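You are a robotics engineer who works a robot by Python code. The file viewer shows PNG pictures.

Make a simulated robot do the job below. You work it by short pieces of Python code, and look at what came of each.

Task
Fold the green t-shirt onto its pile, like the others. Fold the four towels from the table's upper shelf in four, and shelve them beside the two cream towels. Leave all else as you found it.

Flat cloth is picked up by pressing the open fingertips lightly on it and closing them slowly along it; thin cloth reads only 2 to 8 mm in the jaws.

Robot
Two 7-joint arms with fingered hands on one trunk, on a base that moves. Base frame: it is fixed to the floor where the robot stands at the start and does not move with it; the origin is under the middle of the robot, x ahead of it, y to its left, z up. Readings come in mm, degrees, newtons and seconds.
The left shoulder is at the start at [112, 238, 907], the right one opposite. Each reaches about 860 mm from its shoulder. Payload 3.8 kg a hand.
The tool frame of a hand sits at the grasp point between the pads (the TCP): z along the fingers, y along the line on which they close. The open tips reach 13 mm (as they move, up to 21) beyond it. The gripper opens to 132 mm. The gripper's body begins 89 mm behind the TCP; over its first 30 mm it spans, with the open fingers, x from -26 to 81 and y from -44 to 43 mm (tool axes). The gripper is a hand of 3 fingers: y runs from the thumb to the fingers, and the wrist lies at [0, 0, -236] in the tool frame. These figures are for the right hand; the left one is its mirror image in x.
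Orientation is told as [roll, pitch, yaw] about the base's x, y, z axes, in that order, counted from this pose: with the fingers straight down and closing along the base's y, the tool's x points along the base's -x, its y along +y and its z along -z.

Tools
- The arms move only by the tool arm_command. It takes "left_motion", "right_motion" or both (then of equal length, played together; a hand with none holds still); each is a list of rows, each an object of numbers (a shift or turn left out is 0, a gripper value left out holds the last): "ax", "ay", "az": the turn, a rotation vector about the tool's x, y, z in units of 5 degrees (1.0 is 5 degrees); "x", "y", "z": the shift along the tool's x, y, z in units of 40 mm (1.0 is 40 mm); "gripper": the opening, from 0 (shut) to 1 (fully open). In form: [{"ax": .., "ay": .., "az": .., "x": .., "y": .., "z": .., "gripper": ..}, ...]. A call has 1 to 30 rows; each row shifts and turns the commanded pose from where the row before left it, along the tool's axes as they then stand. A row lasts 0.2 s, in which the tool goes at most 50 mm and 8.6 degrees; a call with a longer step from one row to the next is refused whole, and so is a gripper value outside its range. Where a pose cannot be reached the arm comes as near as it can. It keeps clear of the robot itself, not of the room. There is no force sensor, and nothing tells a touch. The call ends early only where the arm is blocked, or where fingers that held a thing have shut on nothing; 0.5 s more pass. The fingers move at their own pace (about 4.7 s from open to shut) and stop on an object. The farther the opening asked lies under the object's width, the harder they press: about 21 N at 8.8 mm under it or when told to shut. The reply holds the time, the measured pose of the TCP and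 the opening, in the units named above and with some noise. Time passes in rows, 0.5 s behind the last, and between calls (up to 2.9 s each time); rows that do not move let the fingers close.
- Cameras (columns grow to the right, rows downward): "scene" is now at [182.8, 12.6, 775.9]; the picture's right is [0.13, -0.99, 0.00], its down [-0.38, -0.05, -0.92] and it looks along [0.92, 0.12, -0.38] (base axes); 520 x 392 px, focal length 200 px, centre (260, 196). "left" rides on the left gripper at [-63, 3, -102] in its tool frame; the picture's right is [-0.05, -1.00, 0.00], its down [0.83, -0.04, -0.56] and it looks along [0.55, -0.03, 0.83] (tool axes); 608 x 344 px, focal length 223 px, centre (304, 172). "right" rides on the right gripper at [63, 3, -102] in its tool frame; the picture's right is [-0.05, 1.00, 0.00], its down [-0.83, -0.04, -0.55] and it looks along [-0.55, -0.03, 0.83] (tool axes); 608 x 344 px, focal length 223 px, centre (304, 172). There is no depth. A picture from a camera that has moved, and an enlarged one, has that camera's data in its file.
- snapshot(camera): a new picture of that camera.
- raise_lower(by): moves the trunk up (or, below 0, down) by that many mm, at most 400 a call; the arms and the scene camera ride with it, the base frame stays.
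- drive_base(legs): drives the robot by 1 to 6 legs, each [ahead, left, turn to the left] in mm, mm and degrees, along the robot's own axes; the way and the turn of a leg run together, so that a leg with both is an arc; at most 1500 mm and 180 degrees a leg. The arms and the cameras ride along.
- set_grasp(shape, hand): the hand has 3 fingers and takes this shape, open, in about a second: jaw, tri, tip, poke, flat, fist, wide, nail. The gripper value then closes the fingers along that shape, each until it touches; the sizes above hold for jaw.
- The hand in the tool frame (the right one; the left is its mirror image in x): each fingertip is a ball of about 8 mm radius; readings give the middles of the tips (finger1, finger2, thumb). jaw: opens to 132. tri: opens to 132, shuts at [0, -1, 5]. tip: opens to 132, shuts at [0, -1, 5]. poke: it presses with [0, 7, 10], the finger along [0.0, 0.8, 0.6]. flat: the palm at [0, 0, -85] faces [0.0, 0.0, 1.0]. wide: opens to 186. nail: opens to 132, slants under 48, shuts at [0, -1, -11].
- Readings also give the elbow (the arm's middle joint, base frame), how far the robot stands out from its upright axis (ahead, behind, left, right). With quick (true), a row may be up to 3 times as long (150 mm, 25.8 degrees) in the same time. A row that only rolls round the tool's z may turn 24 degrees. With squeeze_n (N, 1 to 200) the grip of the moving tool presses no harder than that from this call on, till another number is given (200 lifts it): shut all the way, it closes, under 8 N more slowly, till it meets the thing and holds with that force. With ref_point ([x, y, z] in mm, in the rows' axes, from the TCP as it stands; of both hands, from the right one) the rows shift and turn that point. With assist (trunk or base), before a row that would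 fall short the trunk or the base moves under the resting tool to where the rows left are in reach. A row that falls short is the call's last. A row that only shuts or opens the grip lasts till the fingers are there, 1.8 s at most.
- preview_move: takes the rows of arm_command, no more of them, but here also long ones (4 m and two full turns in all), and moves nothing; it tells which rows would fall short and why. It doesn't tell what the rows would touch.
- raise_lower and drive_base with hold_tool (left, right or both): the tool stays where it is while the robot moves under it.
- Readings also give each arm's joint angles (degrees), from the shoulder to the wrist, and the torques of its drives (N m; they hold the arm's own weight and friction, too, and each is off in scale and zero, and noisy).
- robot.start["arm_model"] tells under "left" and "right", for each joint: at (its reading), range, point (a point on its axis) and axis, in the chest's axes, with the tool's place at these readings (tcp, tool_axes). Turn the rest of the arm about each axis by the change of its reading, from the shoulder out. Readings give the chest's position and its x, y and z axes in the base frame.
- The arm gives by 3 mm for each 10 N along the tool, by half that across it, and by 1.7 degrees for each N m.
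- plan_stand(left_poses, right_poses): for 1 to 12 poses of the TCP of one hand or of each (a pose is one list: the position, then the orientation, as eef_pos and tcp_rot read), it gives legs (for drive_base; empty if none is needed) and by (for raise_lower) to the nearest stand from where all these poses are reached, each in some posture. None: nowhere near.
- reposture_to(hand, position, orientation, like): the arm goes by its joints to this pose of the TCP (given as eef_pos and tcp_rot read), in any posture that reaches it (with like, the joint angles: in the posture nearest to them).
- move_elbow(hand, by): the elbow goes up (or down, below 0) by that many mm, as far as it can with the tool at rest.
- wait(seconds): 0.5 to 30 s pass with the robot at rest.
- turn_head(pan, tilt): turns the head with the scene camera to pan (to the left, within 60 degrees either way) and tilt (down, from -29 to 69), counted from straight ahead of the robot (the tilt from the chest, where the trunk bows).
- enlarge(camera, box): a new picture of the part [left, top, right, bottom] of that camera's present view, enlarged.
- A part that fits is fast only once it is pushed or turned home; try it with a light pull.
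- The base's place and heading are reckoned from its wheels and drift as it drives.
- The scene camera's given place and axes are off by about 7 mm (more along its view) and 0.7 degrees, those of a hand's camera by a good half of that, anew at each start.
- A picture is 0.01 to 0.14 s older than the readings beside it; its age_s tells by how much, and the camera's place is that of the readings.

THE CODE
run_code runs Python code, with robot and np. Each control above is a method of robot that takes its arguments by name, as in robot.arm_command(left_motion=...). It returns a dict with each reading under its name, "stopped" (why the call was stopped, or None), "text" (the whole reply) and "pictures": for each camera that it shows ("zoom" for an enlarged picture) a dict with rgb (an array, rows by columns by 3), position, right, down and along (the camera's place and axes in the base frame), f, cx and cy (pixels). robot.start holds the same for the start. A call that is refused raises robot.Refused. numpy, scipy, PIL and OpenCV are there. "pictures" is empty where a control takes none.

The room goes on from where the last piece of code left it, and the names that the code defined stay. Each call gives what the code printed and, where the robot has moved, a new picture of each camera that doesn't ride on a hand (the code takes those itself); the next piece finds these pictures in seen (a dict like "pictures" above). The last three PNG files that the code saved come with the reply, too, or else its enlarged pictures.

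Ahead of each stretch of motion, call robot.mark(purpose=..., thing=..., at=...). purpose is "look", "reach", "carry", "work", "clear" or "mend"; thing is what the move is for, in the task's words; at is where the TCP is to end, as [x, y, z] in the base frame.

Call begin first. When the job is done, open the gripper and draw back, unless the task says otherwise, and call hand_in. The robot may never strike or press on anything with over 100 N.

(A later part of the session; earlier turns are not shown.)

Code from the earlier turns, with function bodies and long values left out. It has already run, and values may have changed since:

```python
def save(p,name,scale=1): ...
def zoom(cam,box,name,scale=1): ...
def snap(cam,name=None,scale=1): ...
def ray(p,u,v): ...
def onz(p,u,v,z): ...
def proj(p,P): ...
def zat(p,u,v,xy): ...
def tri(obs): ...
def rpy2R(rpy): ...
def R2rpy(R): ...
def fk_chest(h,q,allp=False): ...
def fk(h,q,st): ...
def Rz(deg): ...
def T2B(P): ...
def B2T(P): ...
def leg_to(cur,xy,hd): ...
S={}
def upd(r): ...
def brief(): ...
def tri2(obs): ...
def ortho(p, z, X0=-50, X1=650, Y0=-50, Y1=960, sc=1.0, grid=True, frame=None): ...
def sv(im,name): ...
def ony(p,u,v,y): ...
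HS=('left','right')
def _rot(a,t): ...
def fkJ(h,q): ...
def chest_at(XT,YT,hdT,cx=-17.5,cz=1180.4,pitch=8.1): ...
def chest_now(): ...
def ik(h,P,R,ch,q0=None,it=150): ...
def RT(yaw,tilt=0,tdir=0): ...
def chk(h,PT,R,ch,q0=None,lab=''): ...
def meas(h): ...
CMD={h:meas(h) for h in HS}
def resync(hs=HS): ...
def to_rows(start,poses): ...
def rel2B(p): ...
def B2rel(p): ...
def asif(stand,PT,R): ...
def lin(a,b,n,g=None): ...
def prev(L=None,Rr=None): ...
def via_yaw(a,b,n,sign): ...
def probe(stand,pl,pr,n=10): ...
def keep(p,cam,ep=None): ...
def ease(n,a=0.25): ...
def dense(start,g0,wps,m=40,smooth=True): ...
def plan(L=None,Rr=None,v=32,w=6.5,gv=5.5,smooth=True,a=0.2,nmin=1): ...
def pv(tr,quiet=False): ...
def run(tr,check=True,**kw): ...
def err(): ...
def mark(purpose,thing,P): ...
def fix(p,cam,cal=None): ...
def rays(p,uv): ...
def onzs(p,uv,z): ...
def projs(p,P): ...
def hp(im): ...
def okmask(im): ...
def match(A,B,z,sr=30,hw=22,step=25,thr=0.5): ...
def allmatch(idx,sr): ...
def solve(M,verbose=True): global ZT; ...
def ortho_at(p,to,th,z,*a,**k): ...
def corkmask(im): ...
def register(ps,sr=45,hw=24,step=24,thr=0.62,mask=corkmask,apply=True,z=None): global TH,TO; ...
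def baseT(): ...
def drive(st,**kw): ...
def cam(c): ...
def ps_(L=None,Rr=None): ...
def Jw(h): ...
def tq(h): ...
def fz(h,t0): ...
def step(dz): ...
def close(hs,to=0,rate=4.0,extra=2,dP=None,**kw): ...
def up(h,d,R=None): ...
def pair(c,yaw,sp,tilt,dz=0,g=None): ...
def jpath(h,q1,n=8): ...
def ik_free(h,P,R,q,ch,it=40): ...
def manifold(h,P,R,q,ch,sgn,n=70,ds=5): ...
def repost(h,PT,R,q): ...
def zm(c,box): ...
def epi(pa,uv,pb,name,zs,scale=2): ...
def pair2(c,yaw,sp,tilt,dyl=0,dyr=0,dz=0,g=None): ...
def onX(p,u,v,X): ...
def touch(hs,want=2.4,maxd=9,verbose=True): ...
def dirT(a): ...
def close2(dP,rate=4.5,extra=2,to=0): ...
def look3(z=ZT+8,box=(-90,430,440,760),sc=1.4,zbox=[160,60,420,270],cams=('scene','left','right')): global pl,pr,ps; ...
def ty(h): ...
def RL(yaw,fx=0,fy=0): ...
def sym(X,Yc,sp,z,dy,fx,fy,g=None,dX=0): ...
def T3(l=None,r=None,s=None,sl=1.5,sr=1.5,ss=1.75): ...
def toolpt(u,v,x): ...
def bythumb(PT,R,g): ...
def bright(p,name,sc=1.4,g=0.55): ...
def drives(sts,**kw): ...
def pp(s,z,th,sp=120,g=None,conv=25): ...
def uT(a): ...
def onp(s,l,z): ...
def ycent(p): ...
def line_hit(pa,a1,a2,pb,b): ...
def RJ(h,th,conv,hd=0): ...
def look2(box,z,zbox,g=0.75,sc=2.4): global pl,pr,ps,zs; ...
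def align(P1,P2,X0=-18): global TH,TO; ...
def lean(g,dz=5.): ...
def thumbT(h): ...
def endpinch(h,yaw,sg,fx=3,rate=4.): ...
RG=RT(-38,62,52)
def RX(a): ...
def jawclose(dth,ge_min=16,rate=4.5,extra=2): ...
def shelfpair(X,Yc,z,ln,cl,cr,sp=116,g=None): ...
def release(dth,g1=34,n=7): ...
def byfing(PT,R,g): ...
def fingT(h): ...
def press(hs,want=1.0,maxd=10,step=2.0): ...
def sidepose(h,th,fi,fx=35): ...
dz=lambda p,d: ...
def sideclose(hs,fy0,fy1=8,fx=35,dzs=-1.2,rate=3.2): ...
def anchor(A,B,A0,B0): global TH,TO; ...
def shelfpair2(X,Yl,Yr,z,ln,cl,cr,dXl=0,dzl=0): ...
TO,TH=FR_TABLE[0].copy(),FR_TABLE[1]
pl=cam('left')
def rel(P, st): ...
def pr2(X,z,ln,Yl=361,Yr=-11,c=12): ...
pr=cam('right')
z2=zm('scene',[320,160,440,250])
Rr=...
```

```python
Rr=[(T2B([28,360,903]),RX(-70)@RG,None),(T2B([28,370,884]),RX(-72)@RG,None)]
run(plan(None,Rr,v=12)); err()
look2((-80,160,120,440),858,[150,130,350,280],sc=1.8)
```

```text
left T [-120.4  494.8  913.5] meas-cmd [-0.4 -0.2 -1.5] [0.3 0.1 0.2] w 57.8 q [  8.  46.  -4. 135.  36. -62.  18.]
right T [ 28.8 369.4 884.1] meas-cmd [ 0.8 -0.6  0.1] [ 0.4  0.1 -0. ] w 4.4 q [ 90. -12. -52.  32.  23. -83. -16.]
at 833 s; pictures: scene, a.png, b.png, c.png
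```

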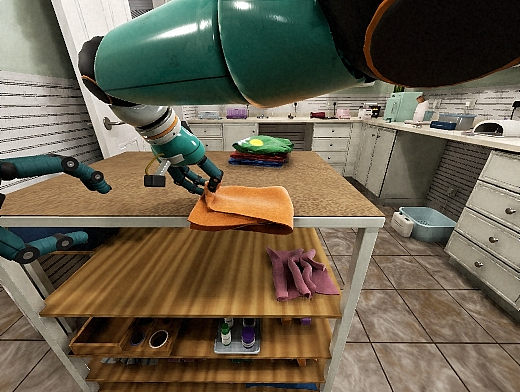

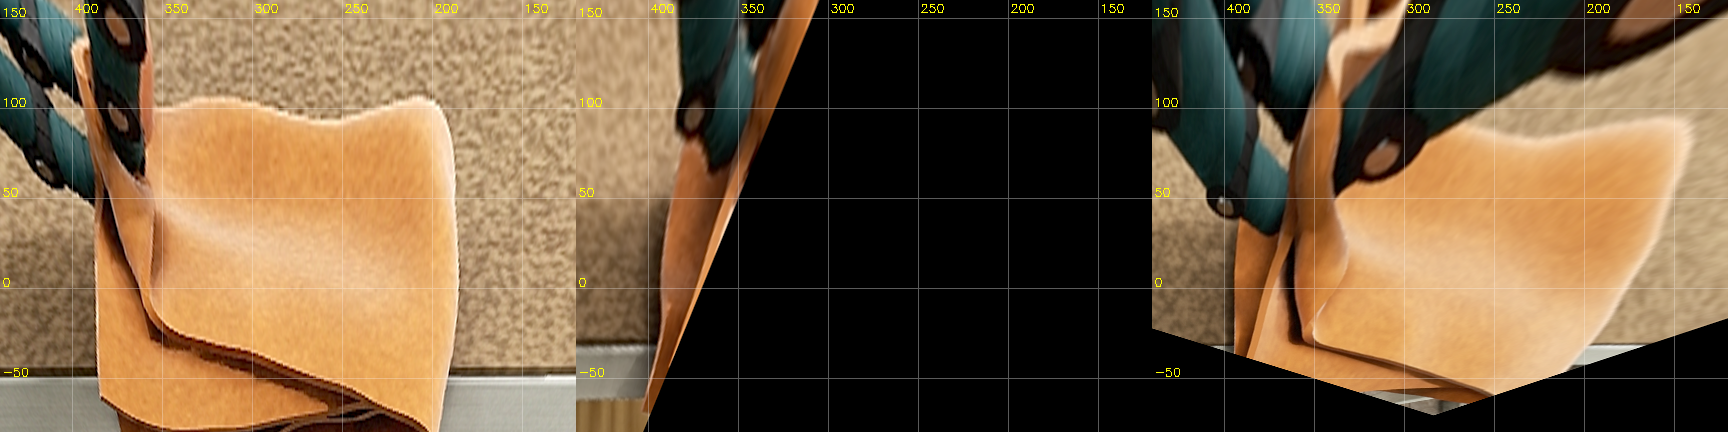

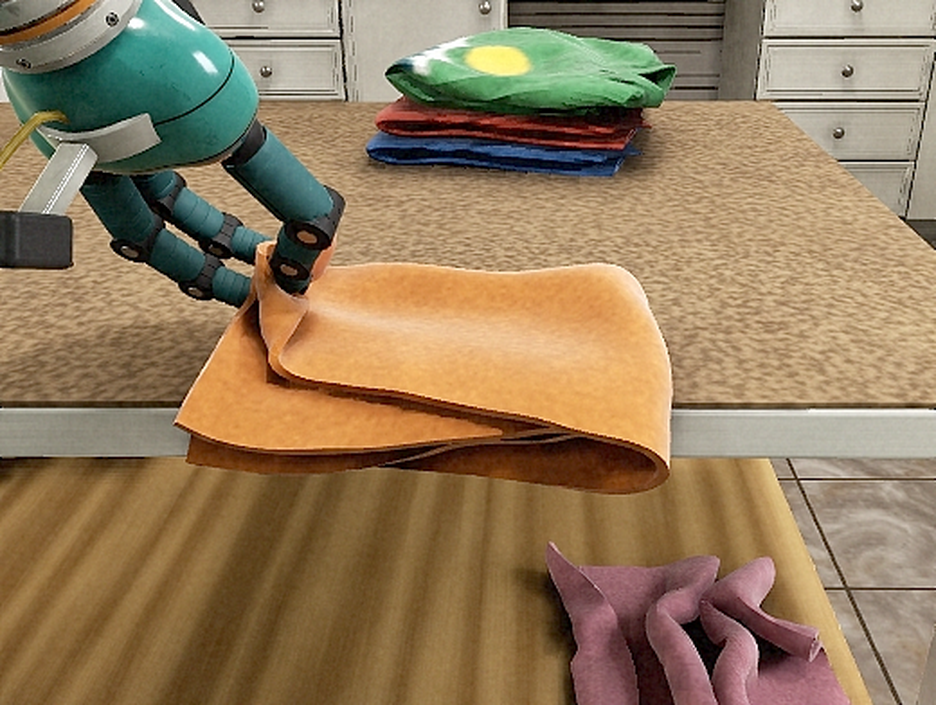

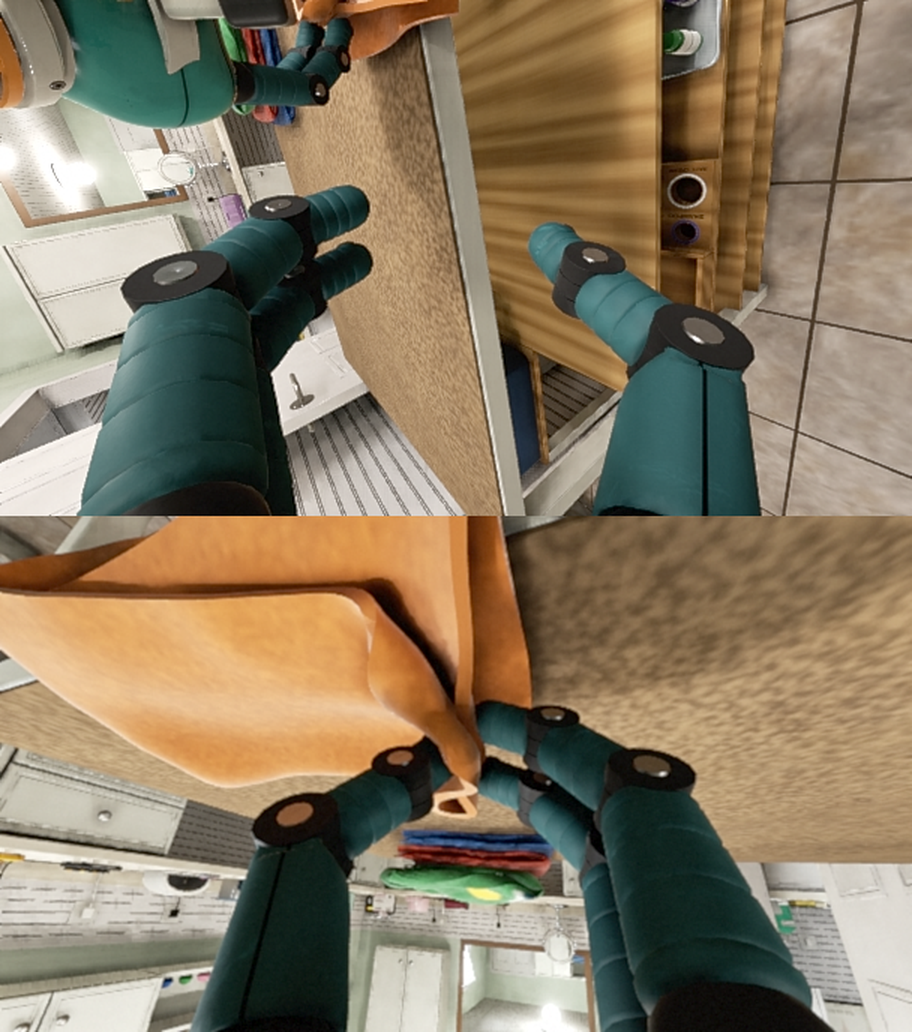

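```python
P,R=CMD['right']; y=R[:,1]
mark('clear','orange towel',T2B([-95,200,925]))
tr={'right':[(P+y*16*(i+1)/9+np.array([0,0,4*(i+1)/9]),R,4+(52-4)*(i+1)/9) for i in range(9)]}
run(tr,check=False)
P,R=CMD['right']
Rr=[(P+Rz(TH)@np.array([0,6,42]),R,56),(T2B([-40,300,965]),RT(-50,45,30),62),(T2B([-95,200,925]),RJ('right',60,25),70)]
run(plan(None,Rr,v=26)); err()
look2((-80,160,120,440),858,[150,130,350,280],sc=1.8)
```

```text
STOP None  arm is stretched; short by 4.0 mm and 0.0 degrees)
right joints allow a turn about the tool's z of: [190.0, -150.0]
trunk travel left (down, up): [-469.0, 12.0]
robot x, y, heading: [312.1, 453.5, -11.5]
stands out: [640.0, 280.0, 550.0, 320.0]
chest position: [304.0, 453.8, 1173.3]
chest axes: [[0.964, -0.1936, -0.1826], [0.1969, 0.9804, 0.0], [0.179, -0.036, 0.9832]]
head pan, tilt: [0.1, 24.9]
left T [-120.5  495.   913.5] meas-cmd [-0.5 -0.  -1.5] [0.3 0.1 0.2] w 57.8 q [  8.  46.  -4. 135.  36. -62.  18.]
right T [-96.  199.8 924.1] meas-cmd [-1.  -0.2 -0.9] [ 0.1 -0.2 -0. ] w 68.7 q [ 25.  19. -28. 129.   6. -73.  22.]
at 839 s; pictures: scene, a.png, b.png, c.png
```

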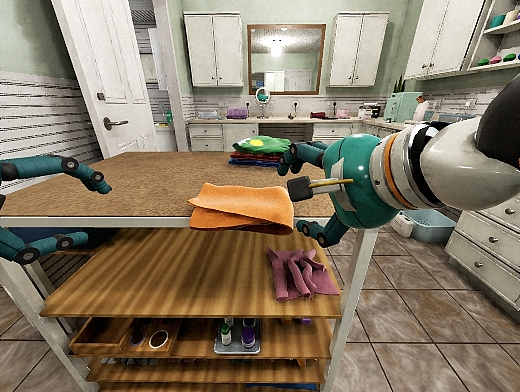

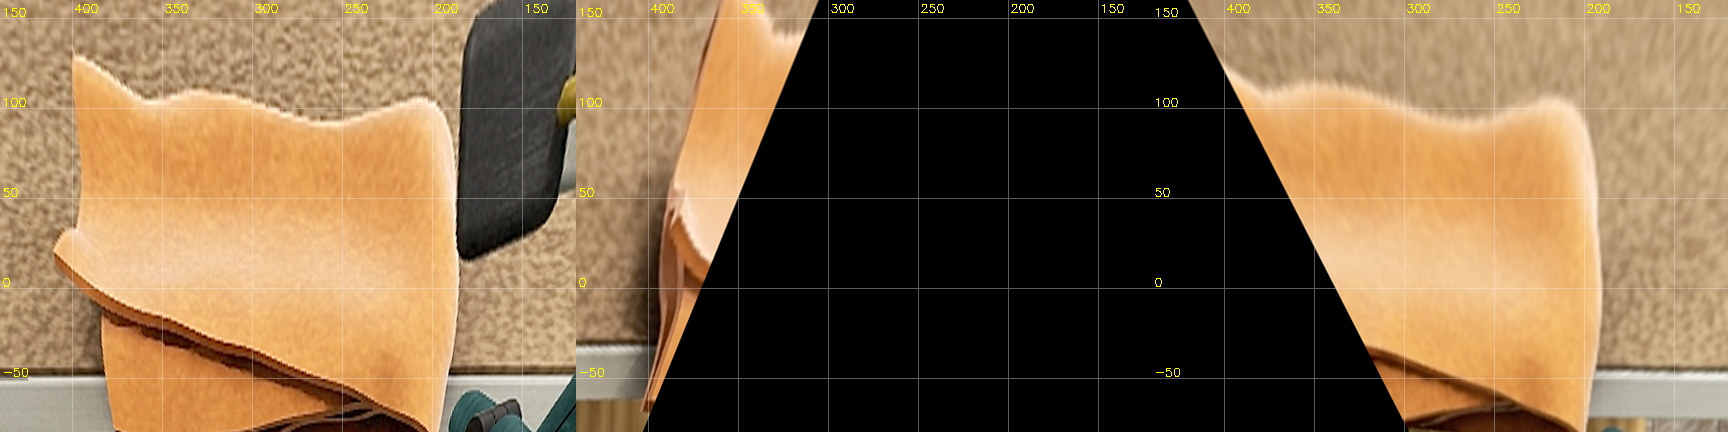

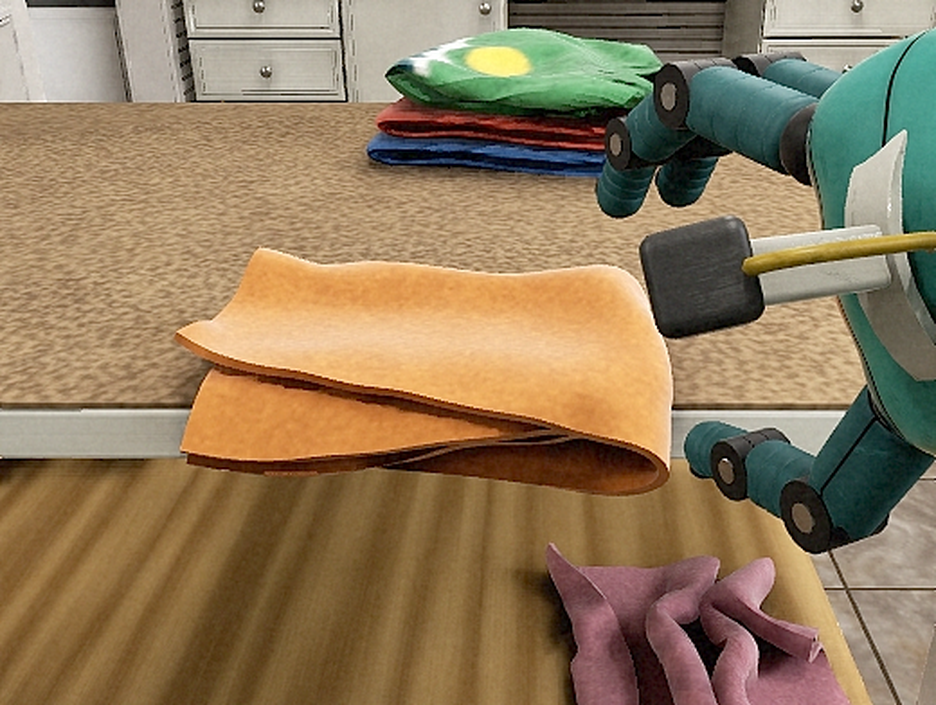

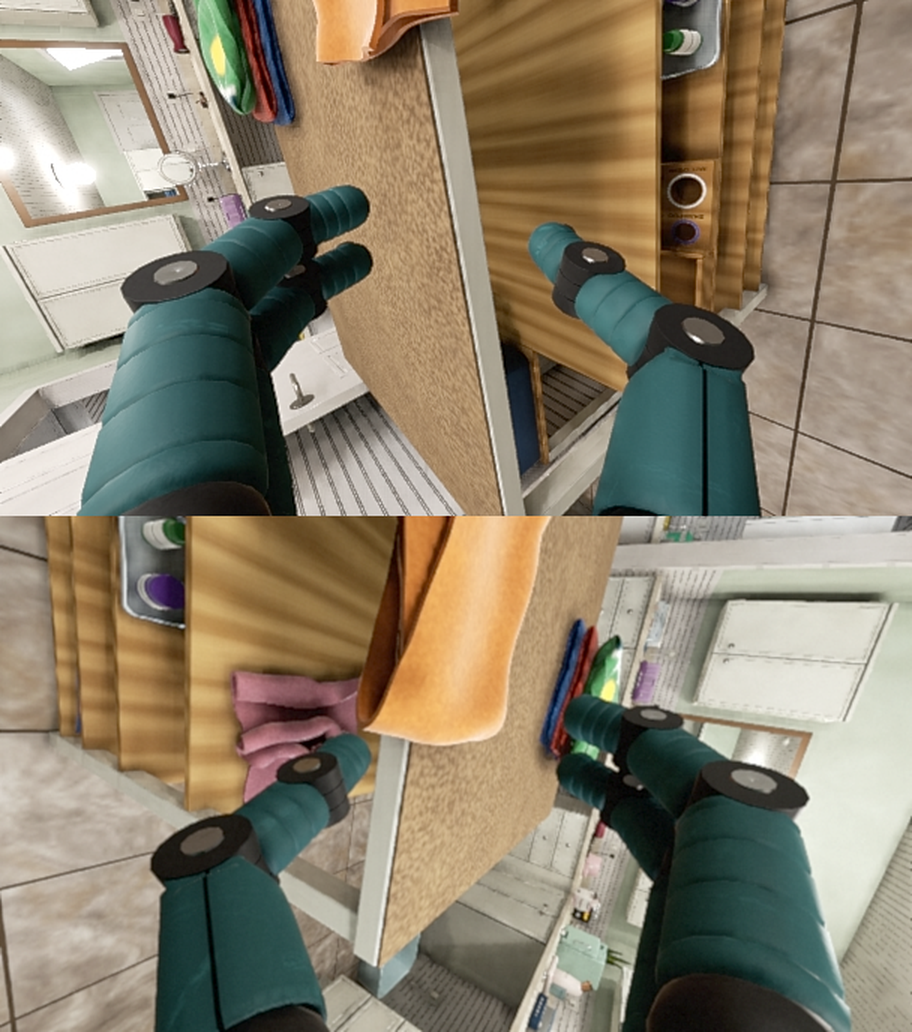

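```python
z1=zm('scene',[180,172,300,246]); z4=zm('left',[195,0,320,70]); z3=zm('right',[225,0,385,165])
bright(z1,'a.png',2,0.9); save(z4,'b.png',1.5); save(z3,'c.png',1.5)
print(z1['rgb'].shape,z4['rgb'].shape,z3['rgb'].shape)
```

```text
(392, 520, 3) (344, 608, 3) (344, 608, 3)
at 839 s; pictures: a.png, b.png, c.png
```

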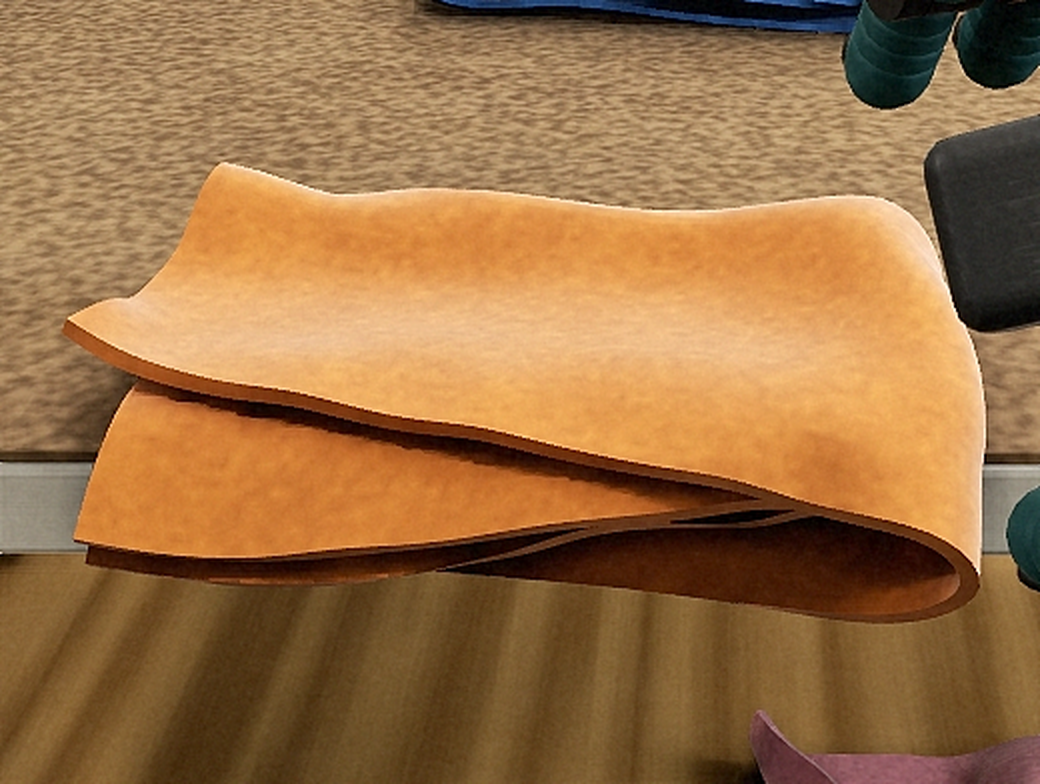

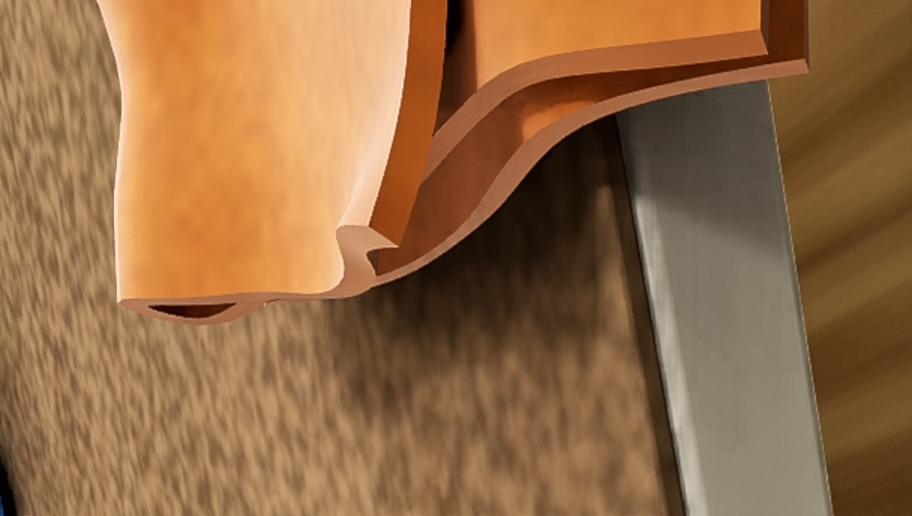

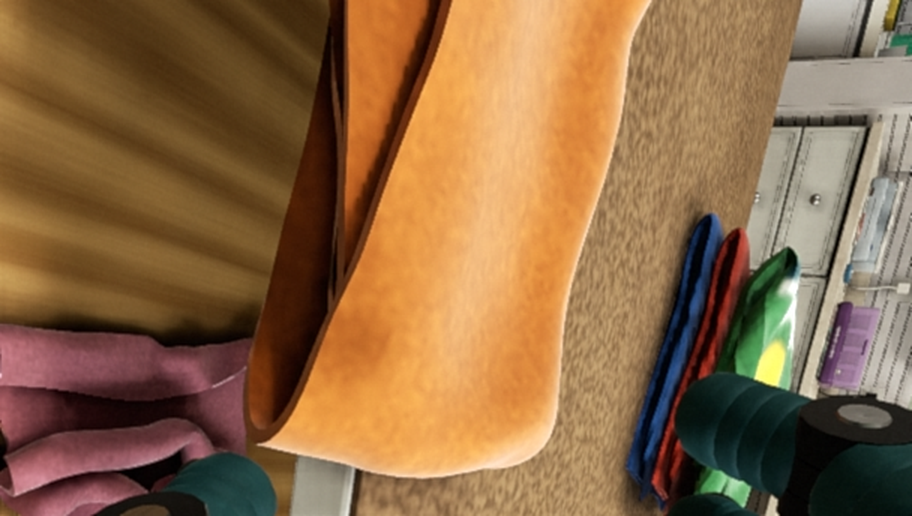

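```python
print('top corner',tri2([(z1,65/2,327/2),(z4,385/1.5,240/1.5)])[0].round())
print('2nd corner',tri2([(z1,75/2,541/2),(z4,766/1.5,52/1.5)])[0].round())
print('3rd corner',tri2([(z1,86/2,563/2),(z4,806/1.5,70/1.5)])[0].round())
print('far left top',tri2([(z1,222/2,163/2),(z4,118/1.5,302/1.5)])[0].round())
print('spine near',tri2([(z1,978/2,575/2),(z3,262/1.5,443/1.5)]))
print('cross',tri2([(z1,815/2,512/2),(z3,332/1.5,318/1.5)]))
print('cross2',tri2([(z1,765/2,497/2),(z3,346/1.5,278/1.5)]))
print('spine far',tri2([(z1,895/2,200/2),(z3,553/1.5,440/1.5)]))
print('front edge r',[np.round(B2T(onz(pr,u/1.5,(v-516)/1.5,840))) for u,v in[(411,760),(380,960)]])
print('front edge l',[np.round(B2T(onz(pl,u/1.5,v/1.5,840))) for u,v in[(420,40),(505,500)]])
```

```text
top corner [ -7. 400. 874.]
2nd corner [-41. 391. 838.]
3rd corner [-38. 391. 829.]
far left top [ 74. 383. 884.]
spine near (array([-76.34, 197.87, 849.48]), [array([-4.5, -1.4]), array([-2.1,  4.4])])
cross (array([-75.94, 230.85, 865.25]), [array([-3.6, -4.1]), array([-5.1,  3.2])])
cross2 (array([-76.54, 240.39, 868.71]), [array([-2.4, -3.4]), array([-4.2,  2.1])])
spine far (array([-32.61, 211.8 , 911.6 ]), [array([-0.8,  2.3]), array([2.2, 1.2])])
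front edge r [array([-16., 176., 840.]), array([-20.,  12., 840.])]
front edge l [array([ -1., 392., 840.]), array([-14., 790., 840.])]
at 839 s; pictures: none, as the robot has not moved
```

```python
def curve_tri(pA,ptsA,pB,ptsB):
    """for each point in view A find the best crossing with the polyline in view B"""
    B=np.array(ptsB,float); t=np.linspace(0,len(B)-1,400); Bd=np.stack([np.interp(t,np.arange(len(B)),B[:,i]) for i in (0,1)],1)
    out=[]
    for u,v in ptsA:
        best=None
        for ub,vb in Bd:
            P=tri([(pA,u,v),(pB,ub,vb)]); e=np.linalg.norm(proj(pA,P)-[u,v])/pA['f']+np.linalg.norm(proj(pB,P)-[ub,vb])/pB['f']
            if best is None or e<best[0]: best=(e,B2T(P))
        out.append(np.round(best[1]))
    return out
# left camera only, with Y taken from the scene
for nm,(u,v),Y in [('top corner low',(398,246),400),('top corner up',(370,226),400),('top edge',(430,150),383),('top edge',(447,0),358),('2nd side',(540,57),391),('2nd side',(480,88),391),('2nd side',(436,135),391),('2nd corner',(760,32),391),('3rd',(600,103),391),('3rd',(500,185),391),('3rd',(420,258),391)]:
    o,d=ray(z4,u/1.5,v/1.5); oT=B2T(o); dT=Rz(-TH)@d; print(nm,np.round(oT+dT*(Y-oT[1])/dT[1]))
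print(oT)
for (u,v),z in [((65,335),871),((135,378),864),((230,402),862),((400,440),859),((600,475),857),((765,500),855),((950,555),845),((900,622),825),((700,605),826),((450,572),830)]:
    print((u,v),np.round(B2T(onz(z1,u/2,v/2,z))))
```

```text
top corner low [ -4. 400. 875.]
top corner up [-10. 400. 881.]
top edge [ 13. 383. 860.]
top edge [ 29. 358. 845.]
2nd side [-34. 391. 868.]
2nd side [-26. 391. 872.]
2nd side [-13. 391. 872.]
2nd corner [-45. 391. 846.]
3rd [-24. 391. 855.]
3rd [  1. 391. 857.]
3rd [ 29. 391. 857.]
[-215.6   468.21  973.07]
(65, 335) [-14. 398. 871.]
(135, 378) [-22. 380. 864.]
(230, 402) [-29. 357. 862.]
(400, 440) [-41. 318. 859.]
(600, 475) [-52. 273. 857.]
(765, 500) [-58. 238. 855.]
(950, 555) [-64. 200. 845.]
(900, 622) [-59. 209. 825.]
(700, 605) [-55. 252. 826.]
(450, 572) [-48. 307. 830.]
at 839 s; pictures: none, as the robot has not moved
```

```python
RC=RJ('left',52,38)
L=[bythumb([-34,420,866],RC,38)]
mark('reach','orange towel',L[-1][0])
run(plan(L,None,v=22)); err()
pl=cam('left'); z4=zm('left',[220,40,400,200]); z1=zm('scene',[150,160,250,235])
bright(z1,'a.png',1.8,0.9); save(z4,'b.png',1.6)
```

```text
left T [-23.9 410.9 889.3] meas-cmd [-1.  -0.4 -1.2] [-0.1 -0.1 -0.2] w 39.1 q [ 32.  43. -19. 110.  50. -57.   0.]
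right T [-96.  200.3 924.1] meas-cmd [-1.   0.3 -0.9] [ 0.1 -0.1 -0. ] w 68.7 q [ 25.  19. -28. 129.   6. -73.  22.]
at 841 s; pictures: scene, a.png, b.png
```

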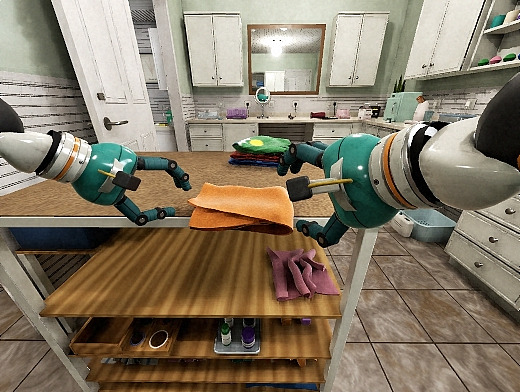

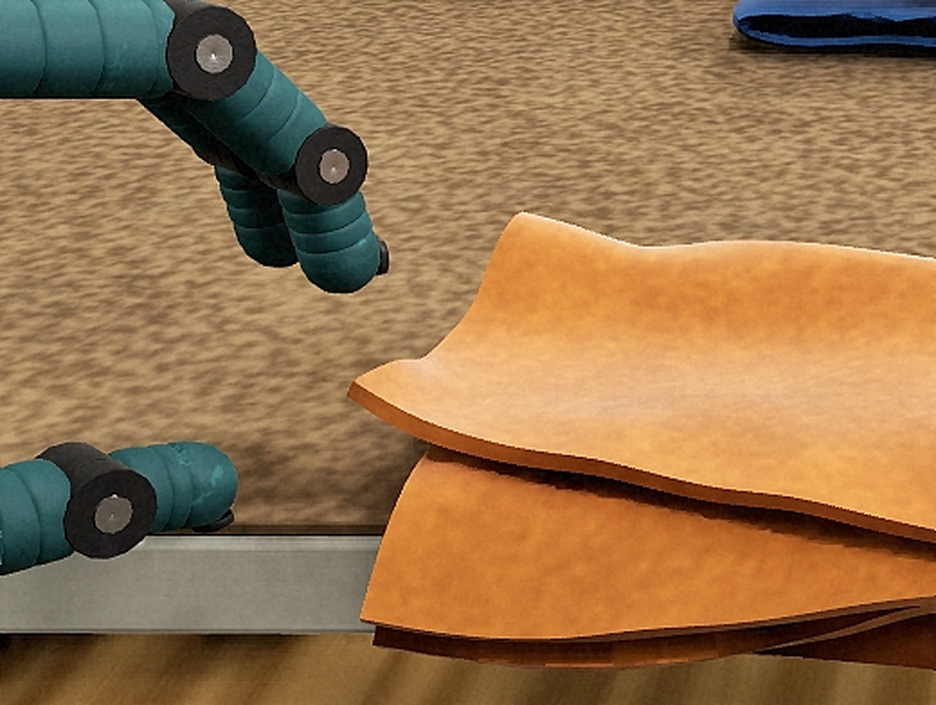

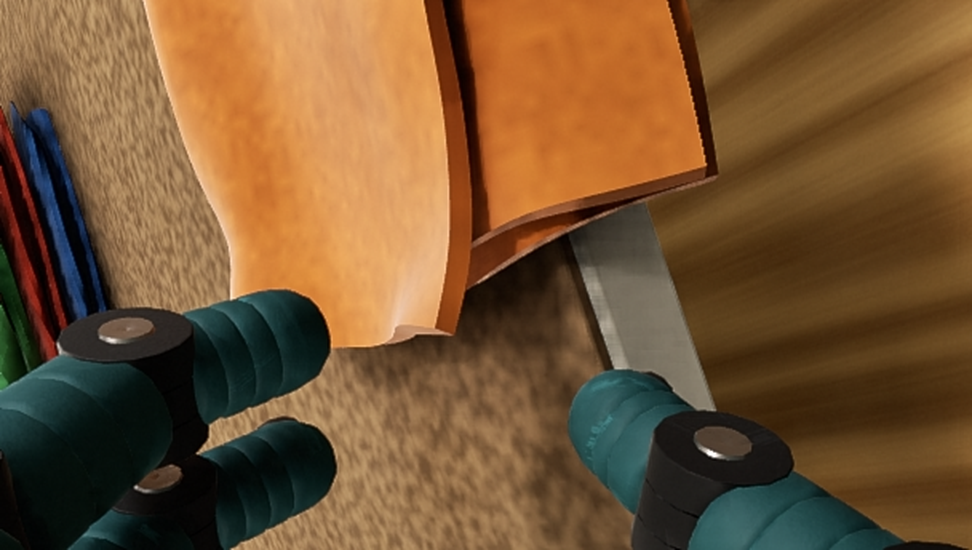

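```python
tc=tri2([(z1,348/1.8,396/1.8),(z4,455/1.6,335/1.6)]); print('corner low',tc)
th=tri2([(z1,197/1.8,485/1.8),(z4,620/1.6,420/1.6)]); print('thumb',th, thumbT('left'))
print('2nd corner top',tri2([(z1,361/1.8,620/1.8),(z4,703/1.6,168/1.6)]))
print('top edge',curve_tri(z4,[(u/1.6,v/1.6) for u,v in[(468,260),(470,180),(462,90),(447,10)]],z1,[(u/1.8,v/1.8) for u,v in[(348,396),(390,428),(430,445),(500,462),(600,476),(700,500),(800,516)]]))
print('2nd side',curve_tri(z4,[(u/1.6,v/1.6) for u,v in[(475,240),(520,217),(600,195)]],z1,[(u/1.8,v/1.8) for u,v in[(445,430),(428,450),(405,485),(385,540),(361,620)]]))
```

```text
corner low (array([ -8.57, 398.93, 872.13]), [array([ 2.7, -7.4]), array([10.5, -0.4])])
thumb (array([-30.57, 422.96, 862.17]), [array([ 6.3, -6.9]), array([12.3,  3.5])]) [-34. 420. 866.]
2nd corner top (array([-42.61, 388.63, 837.7 ]), [array([ 6.8, -7.9]), array([13.8,  3.1])])
top edge [array([ 96., 363., 788.]), array([ 45., 353., 818.]), array([ 35., 333., 818.]), array([ 35., 312., 815.])]
2nd side [array([ -4., 382., 859.]), array([-17., 382., 860.]), array([-31., 385., 854.])]
at 841 s; pictures: none, as the robot has not moved
```

```python
L=[bythumb([-16,402,864],RC,36),bythumb([-1,386,867],RC,30)]
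run(plan(L,None,v=10))
jawclose({'left':[0,0,3]},ge_min=2); err(); print(S['left_fingertips'])
pl=cam('left'); z4=zm('left',[220,40,400,200]); z1=zm('scene',[150,160,250,235])
bright(z1,'a.png',1.8,0.9); save(z4,'b.png',1.6)
```

```text
left T [  0.8 384.8 878.7] meas-cmd [-0.5  0.6 -1.6] [-0.2 -0.1 -0.1] w 0.0 q [ 36.  39. -22. 104.  47. -56.   0.]
right T [-96.  200.2 924.1] meas-cmd [-1.   0.2 -0.9] [ 0.1 -0.1 -0. ] w 68.7 q [ 25.  19. -28. 129.   6. -73.  22.]
[[-11.7, 7.7, 7.1], [11.8, 8.8, 7.2], [0.1, -8.2, 5.7]]
at 845 s; pictures: scene, a.png, b.png
```

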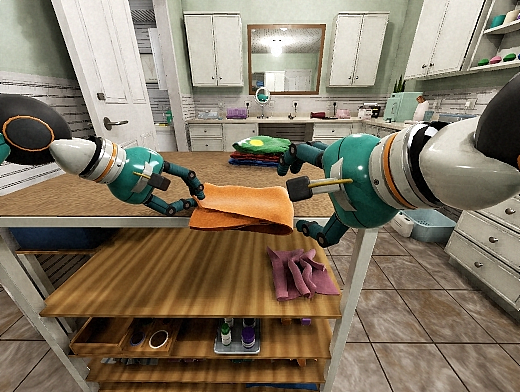

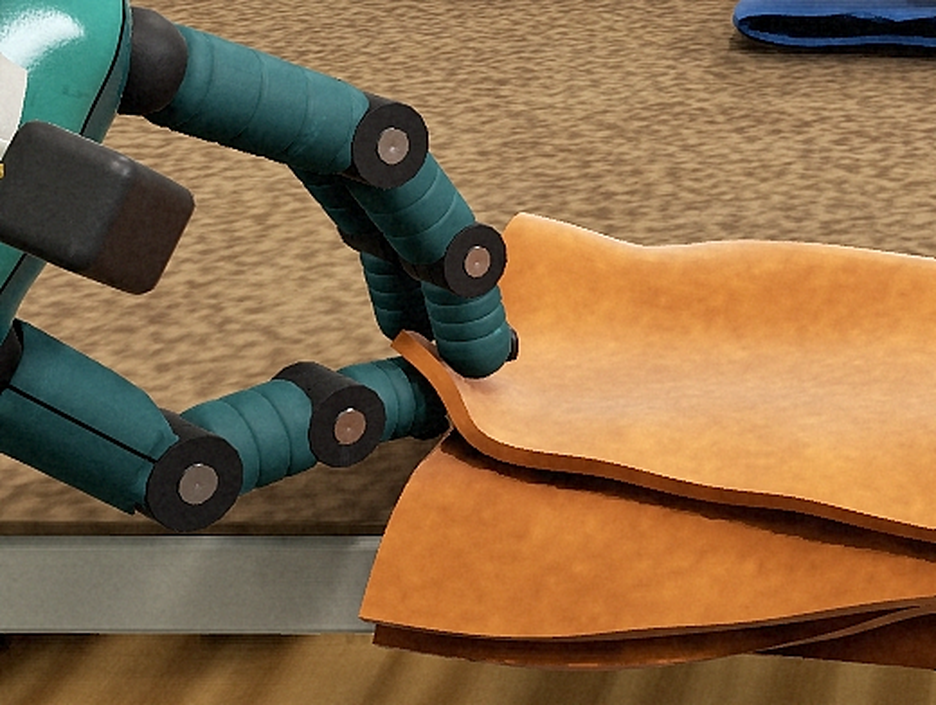

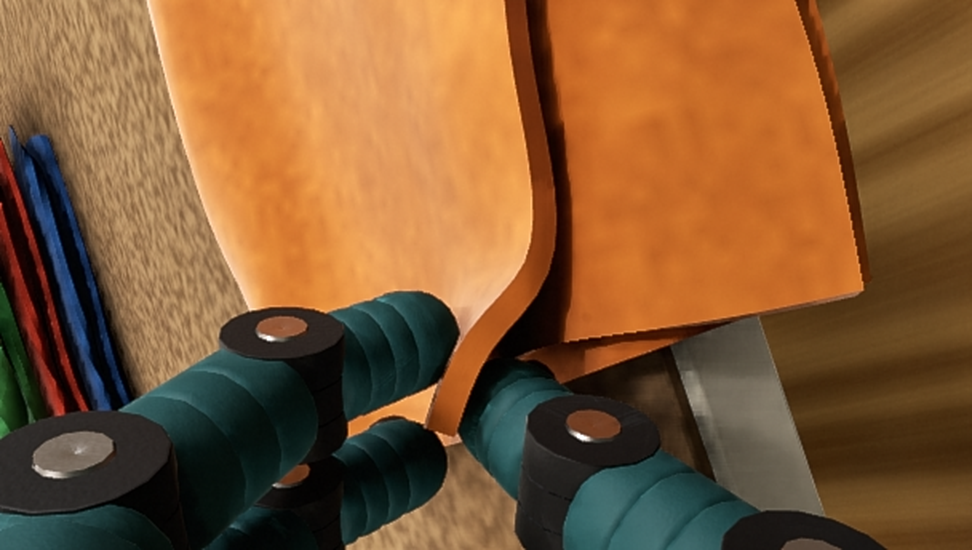

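```python
mark('work','orange towel',T2B([-26,381,877]))
run(plan([up('left',[-14,-1,1]),up('left',[-27,-3,-4])],None,v=8)); err()
pl=cam('left'); z4=zm('left',[220,40,400,200]); z1=zm('scene',[160,165,300,250])
bright(z1,'a.png',1.8,0.9); save(pl,'b.png',1.6)
```

```text
left T [-26.7 381.3 875.2] meas-cmd [-1.1  0.1 -1.1] [-0.2 -0.1 -0.1] w 0.0 q [ 32.  39. -22. 110.  44. -57.   3.]
right T [-96.  200.2 924.1] meas-cmd [-1.   0.2 -0.9] [ 0.1 -0.1 -0. ] w 68.7 q [ 25.  19. -28. 129.   6. -73.  22.]
at 846 s; pictures: scene, a.png, b.png
```

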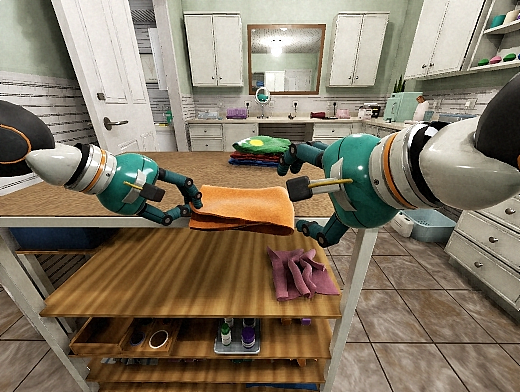

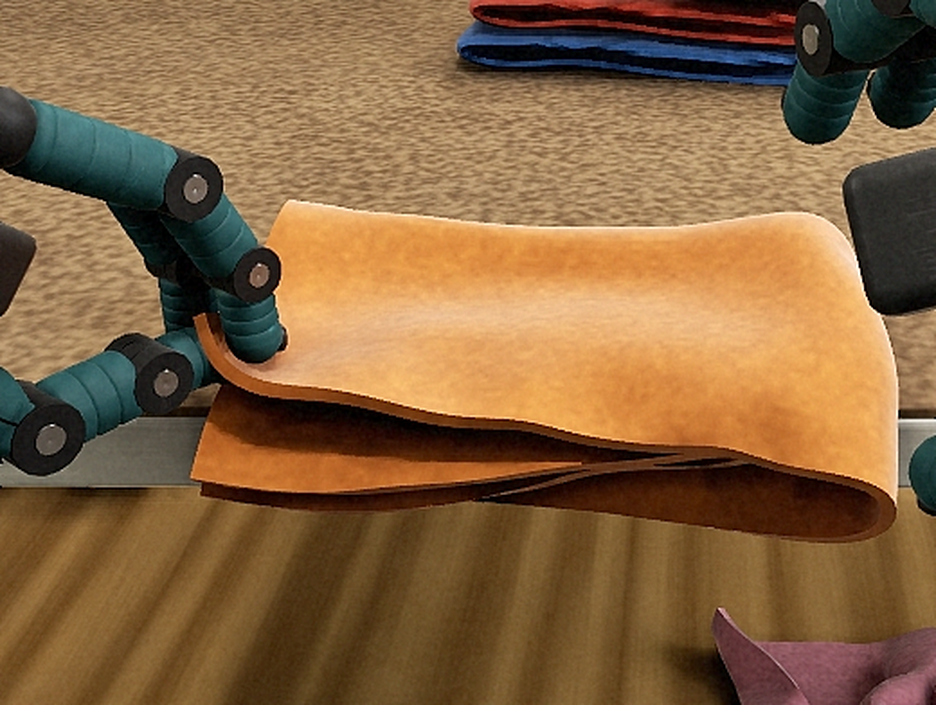

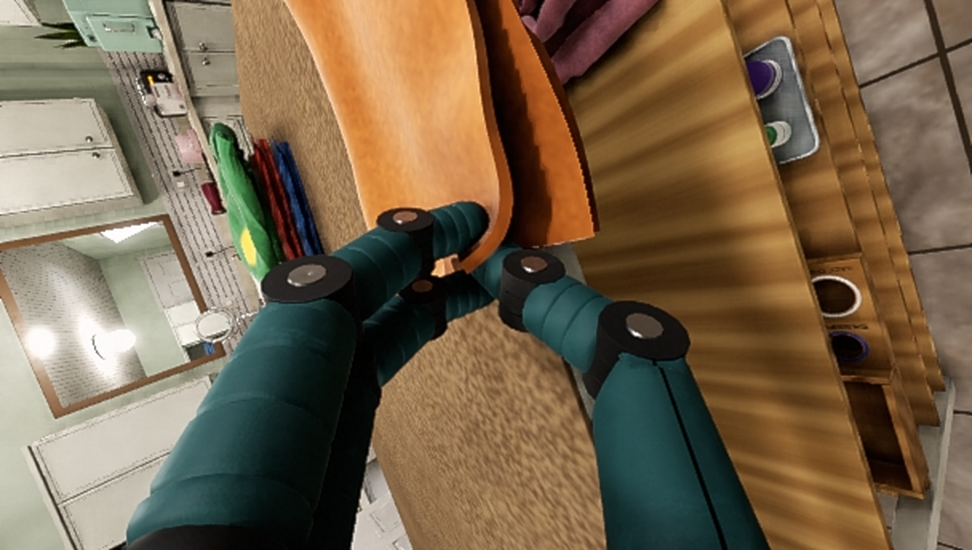

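```python
mark('clear','orange towel',T2B([-60,360,850]))
release({'left':[0,4,-2]},g1=22,n=5)
tl=thumbT('left')
RP={h:RJ(h,62,25) for h in HS}
L=[bythumb(tl+[-8,24,-2],RC,32),bythumb([-62,418,850],RJ('left',56,34),48),bythumb([-78,385,818],RP['left'],66),bythumb([-62,360,808],RP['left'],72)]
Rr=[bythumb([-108,198,870],RP['right'],72),bythumb([-104,200,840],RP['right'],74),bythumb([-95,204,812],RP['right'],76),bythumb([-72,212,803],RP['right'],78)]
mark('reach','orange towel',L[-1][0])
run(plan(L,Rr,v=20)); err()
look2((-100,120,150,430),845,[160,150,320,270],sc=2)
```

```text
left T [-46.2 352.4 848.1] meas-cmd [-0.1 -0.2 -1.5] [ 0.2  0.2 -0. ] w 71.1 q [ 20.  23. -22. 114.  13. -51.  14.]
right T [-54.1 220.1 846.2] meas-cmd [ 0.7  0.1 -1.1] [-0.3  0.   0.1] w 76.5 q [ 24.  16. -30. 112.   1. -54.  21.]
at 850 s; pictures: scene, a.png, b.png, c.png
```

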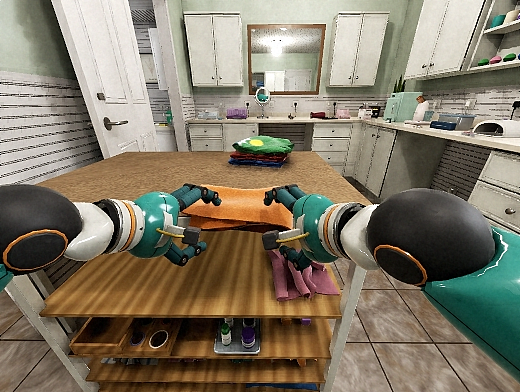

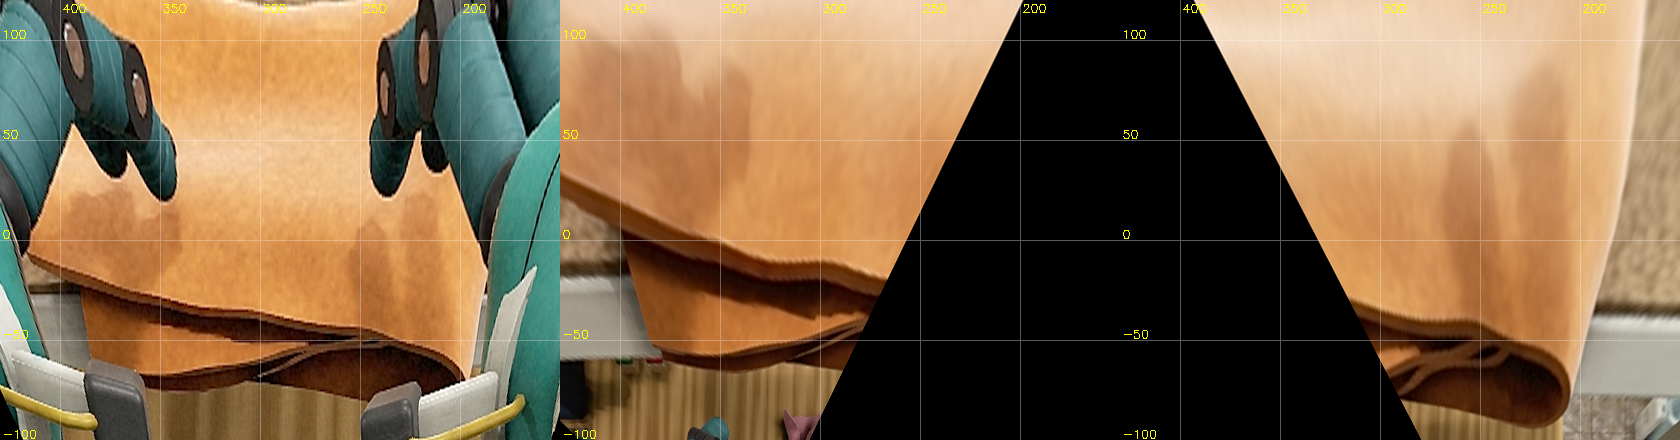

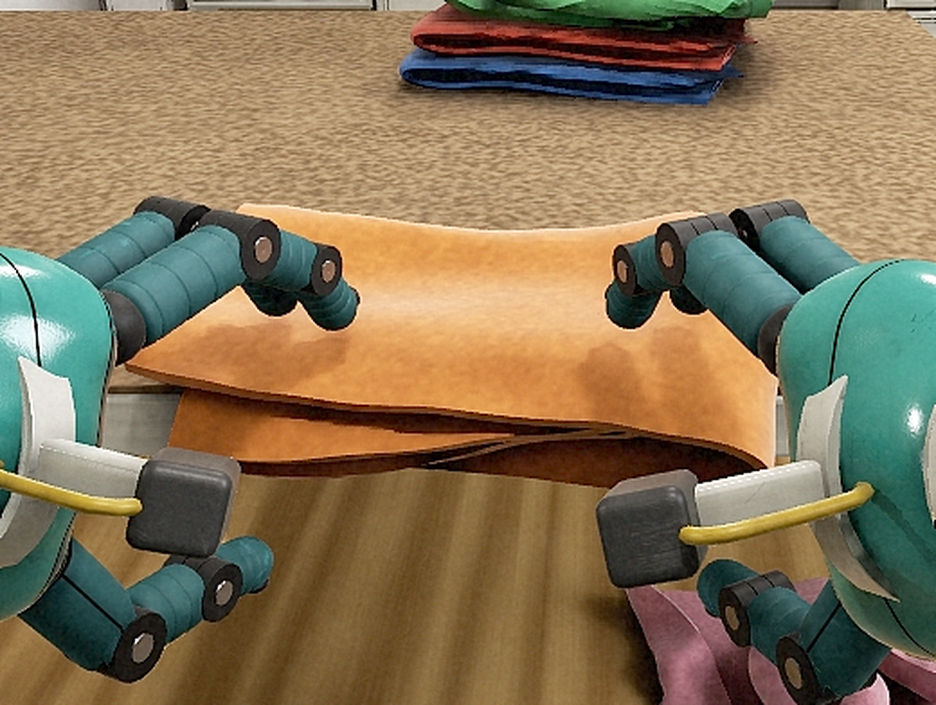

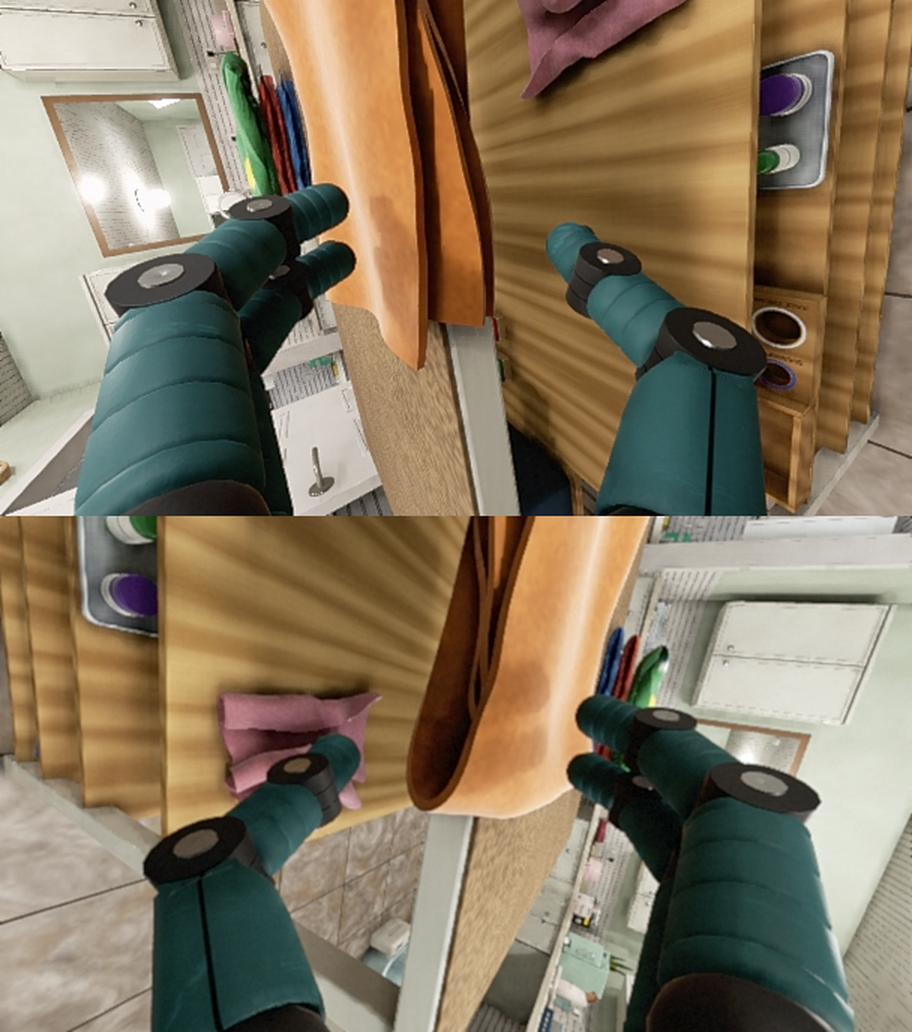

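```python
L=[bythumb([-32,350,809],RP['left'],70),bythumb([-23,348,829],RP['left'],56)]
Rr=[bythumb([-38,226,804],RP['right'],76),bythumb([-28,230,826],RP['right'],60)]
run(plan(L,Rr,v=11)); err()
jawclose({'left':[0,0,8],'right':[0,0,9]},ge_min=15); err()
look2((-100,120,150,430),855,[160,150,320,270],sc=2)
```

```text
left T [-10.9 342.5 861.9] meas-cmd [-0.4  0.3 -1.6] [ 0.2  0.2 -0.1] w 56.1 q [ 26.  22. -22. 109.  15. -52.  14.]
right T [-14.7 236.2 861.8] meas-cmd [-0.1 -0.1 -0.5] [ 0.2 -0.  -0.3] w 60.5 q [ 31.  15. -30. 105.   3. -54.  22.]
left T [-19.2 344.7 852.4] meas-cmd [-0.  -1.5 -1. ] [-0.1  0.1 -0.2] w 13.3 q [ 24.  22. -22. 110.  14. -50.  14.]
right T [-23.7 232.1 851.1] meas-cmd [ 0.5  0.4 -0.3] [ 0.3 -0.2 -0.3] w 18.4 q [ 29.  15. -30. 106.   2. -53.  23.]
at 855 s; pictures: scene, a.png, b.png, c.png
```

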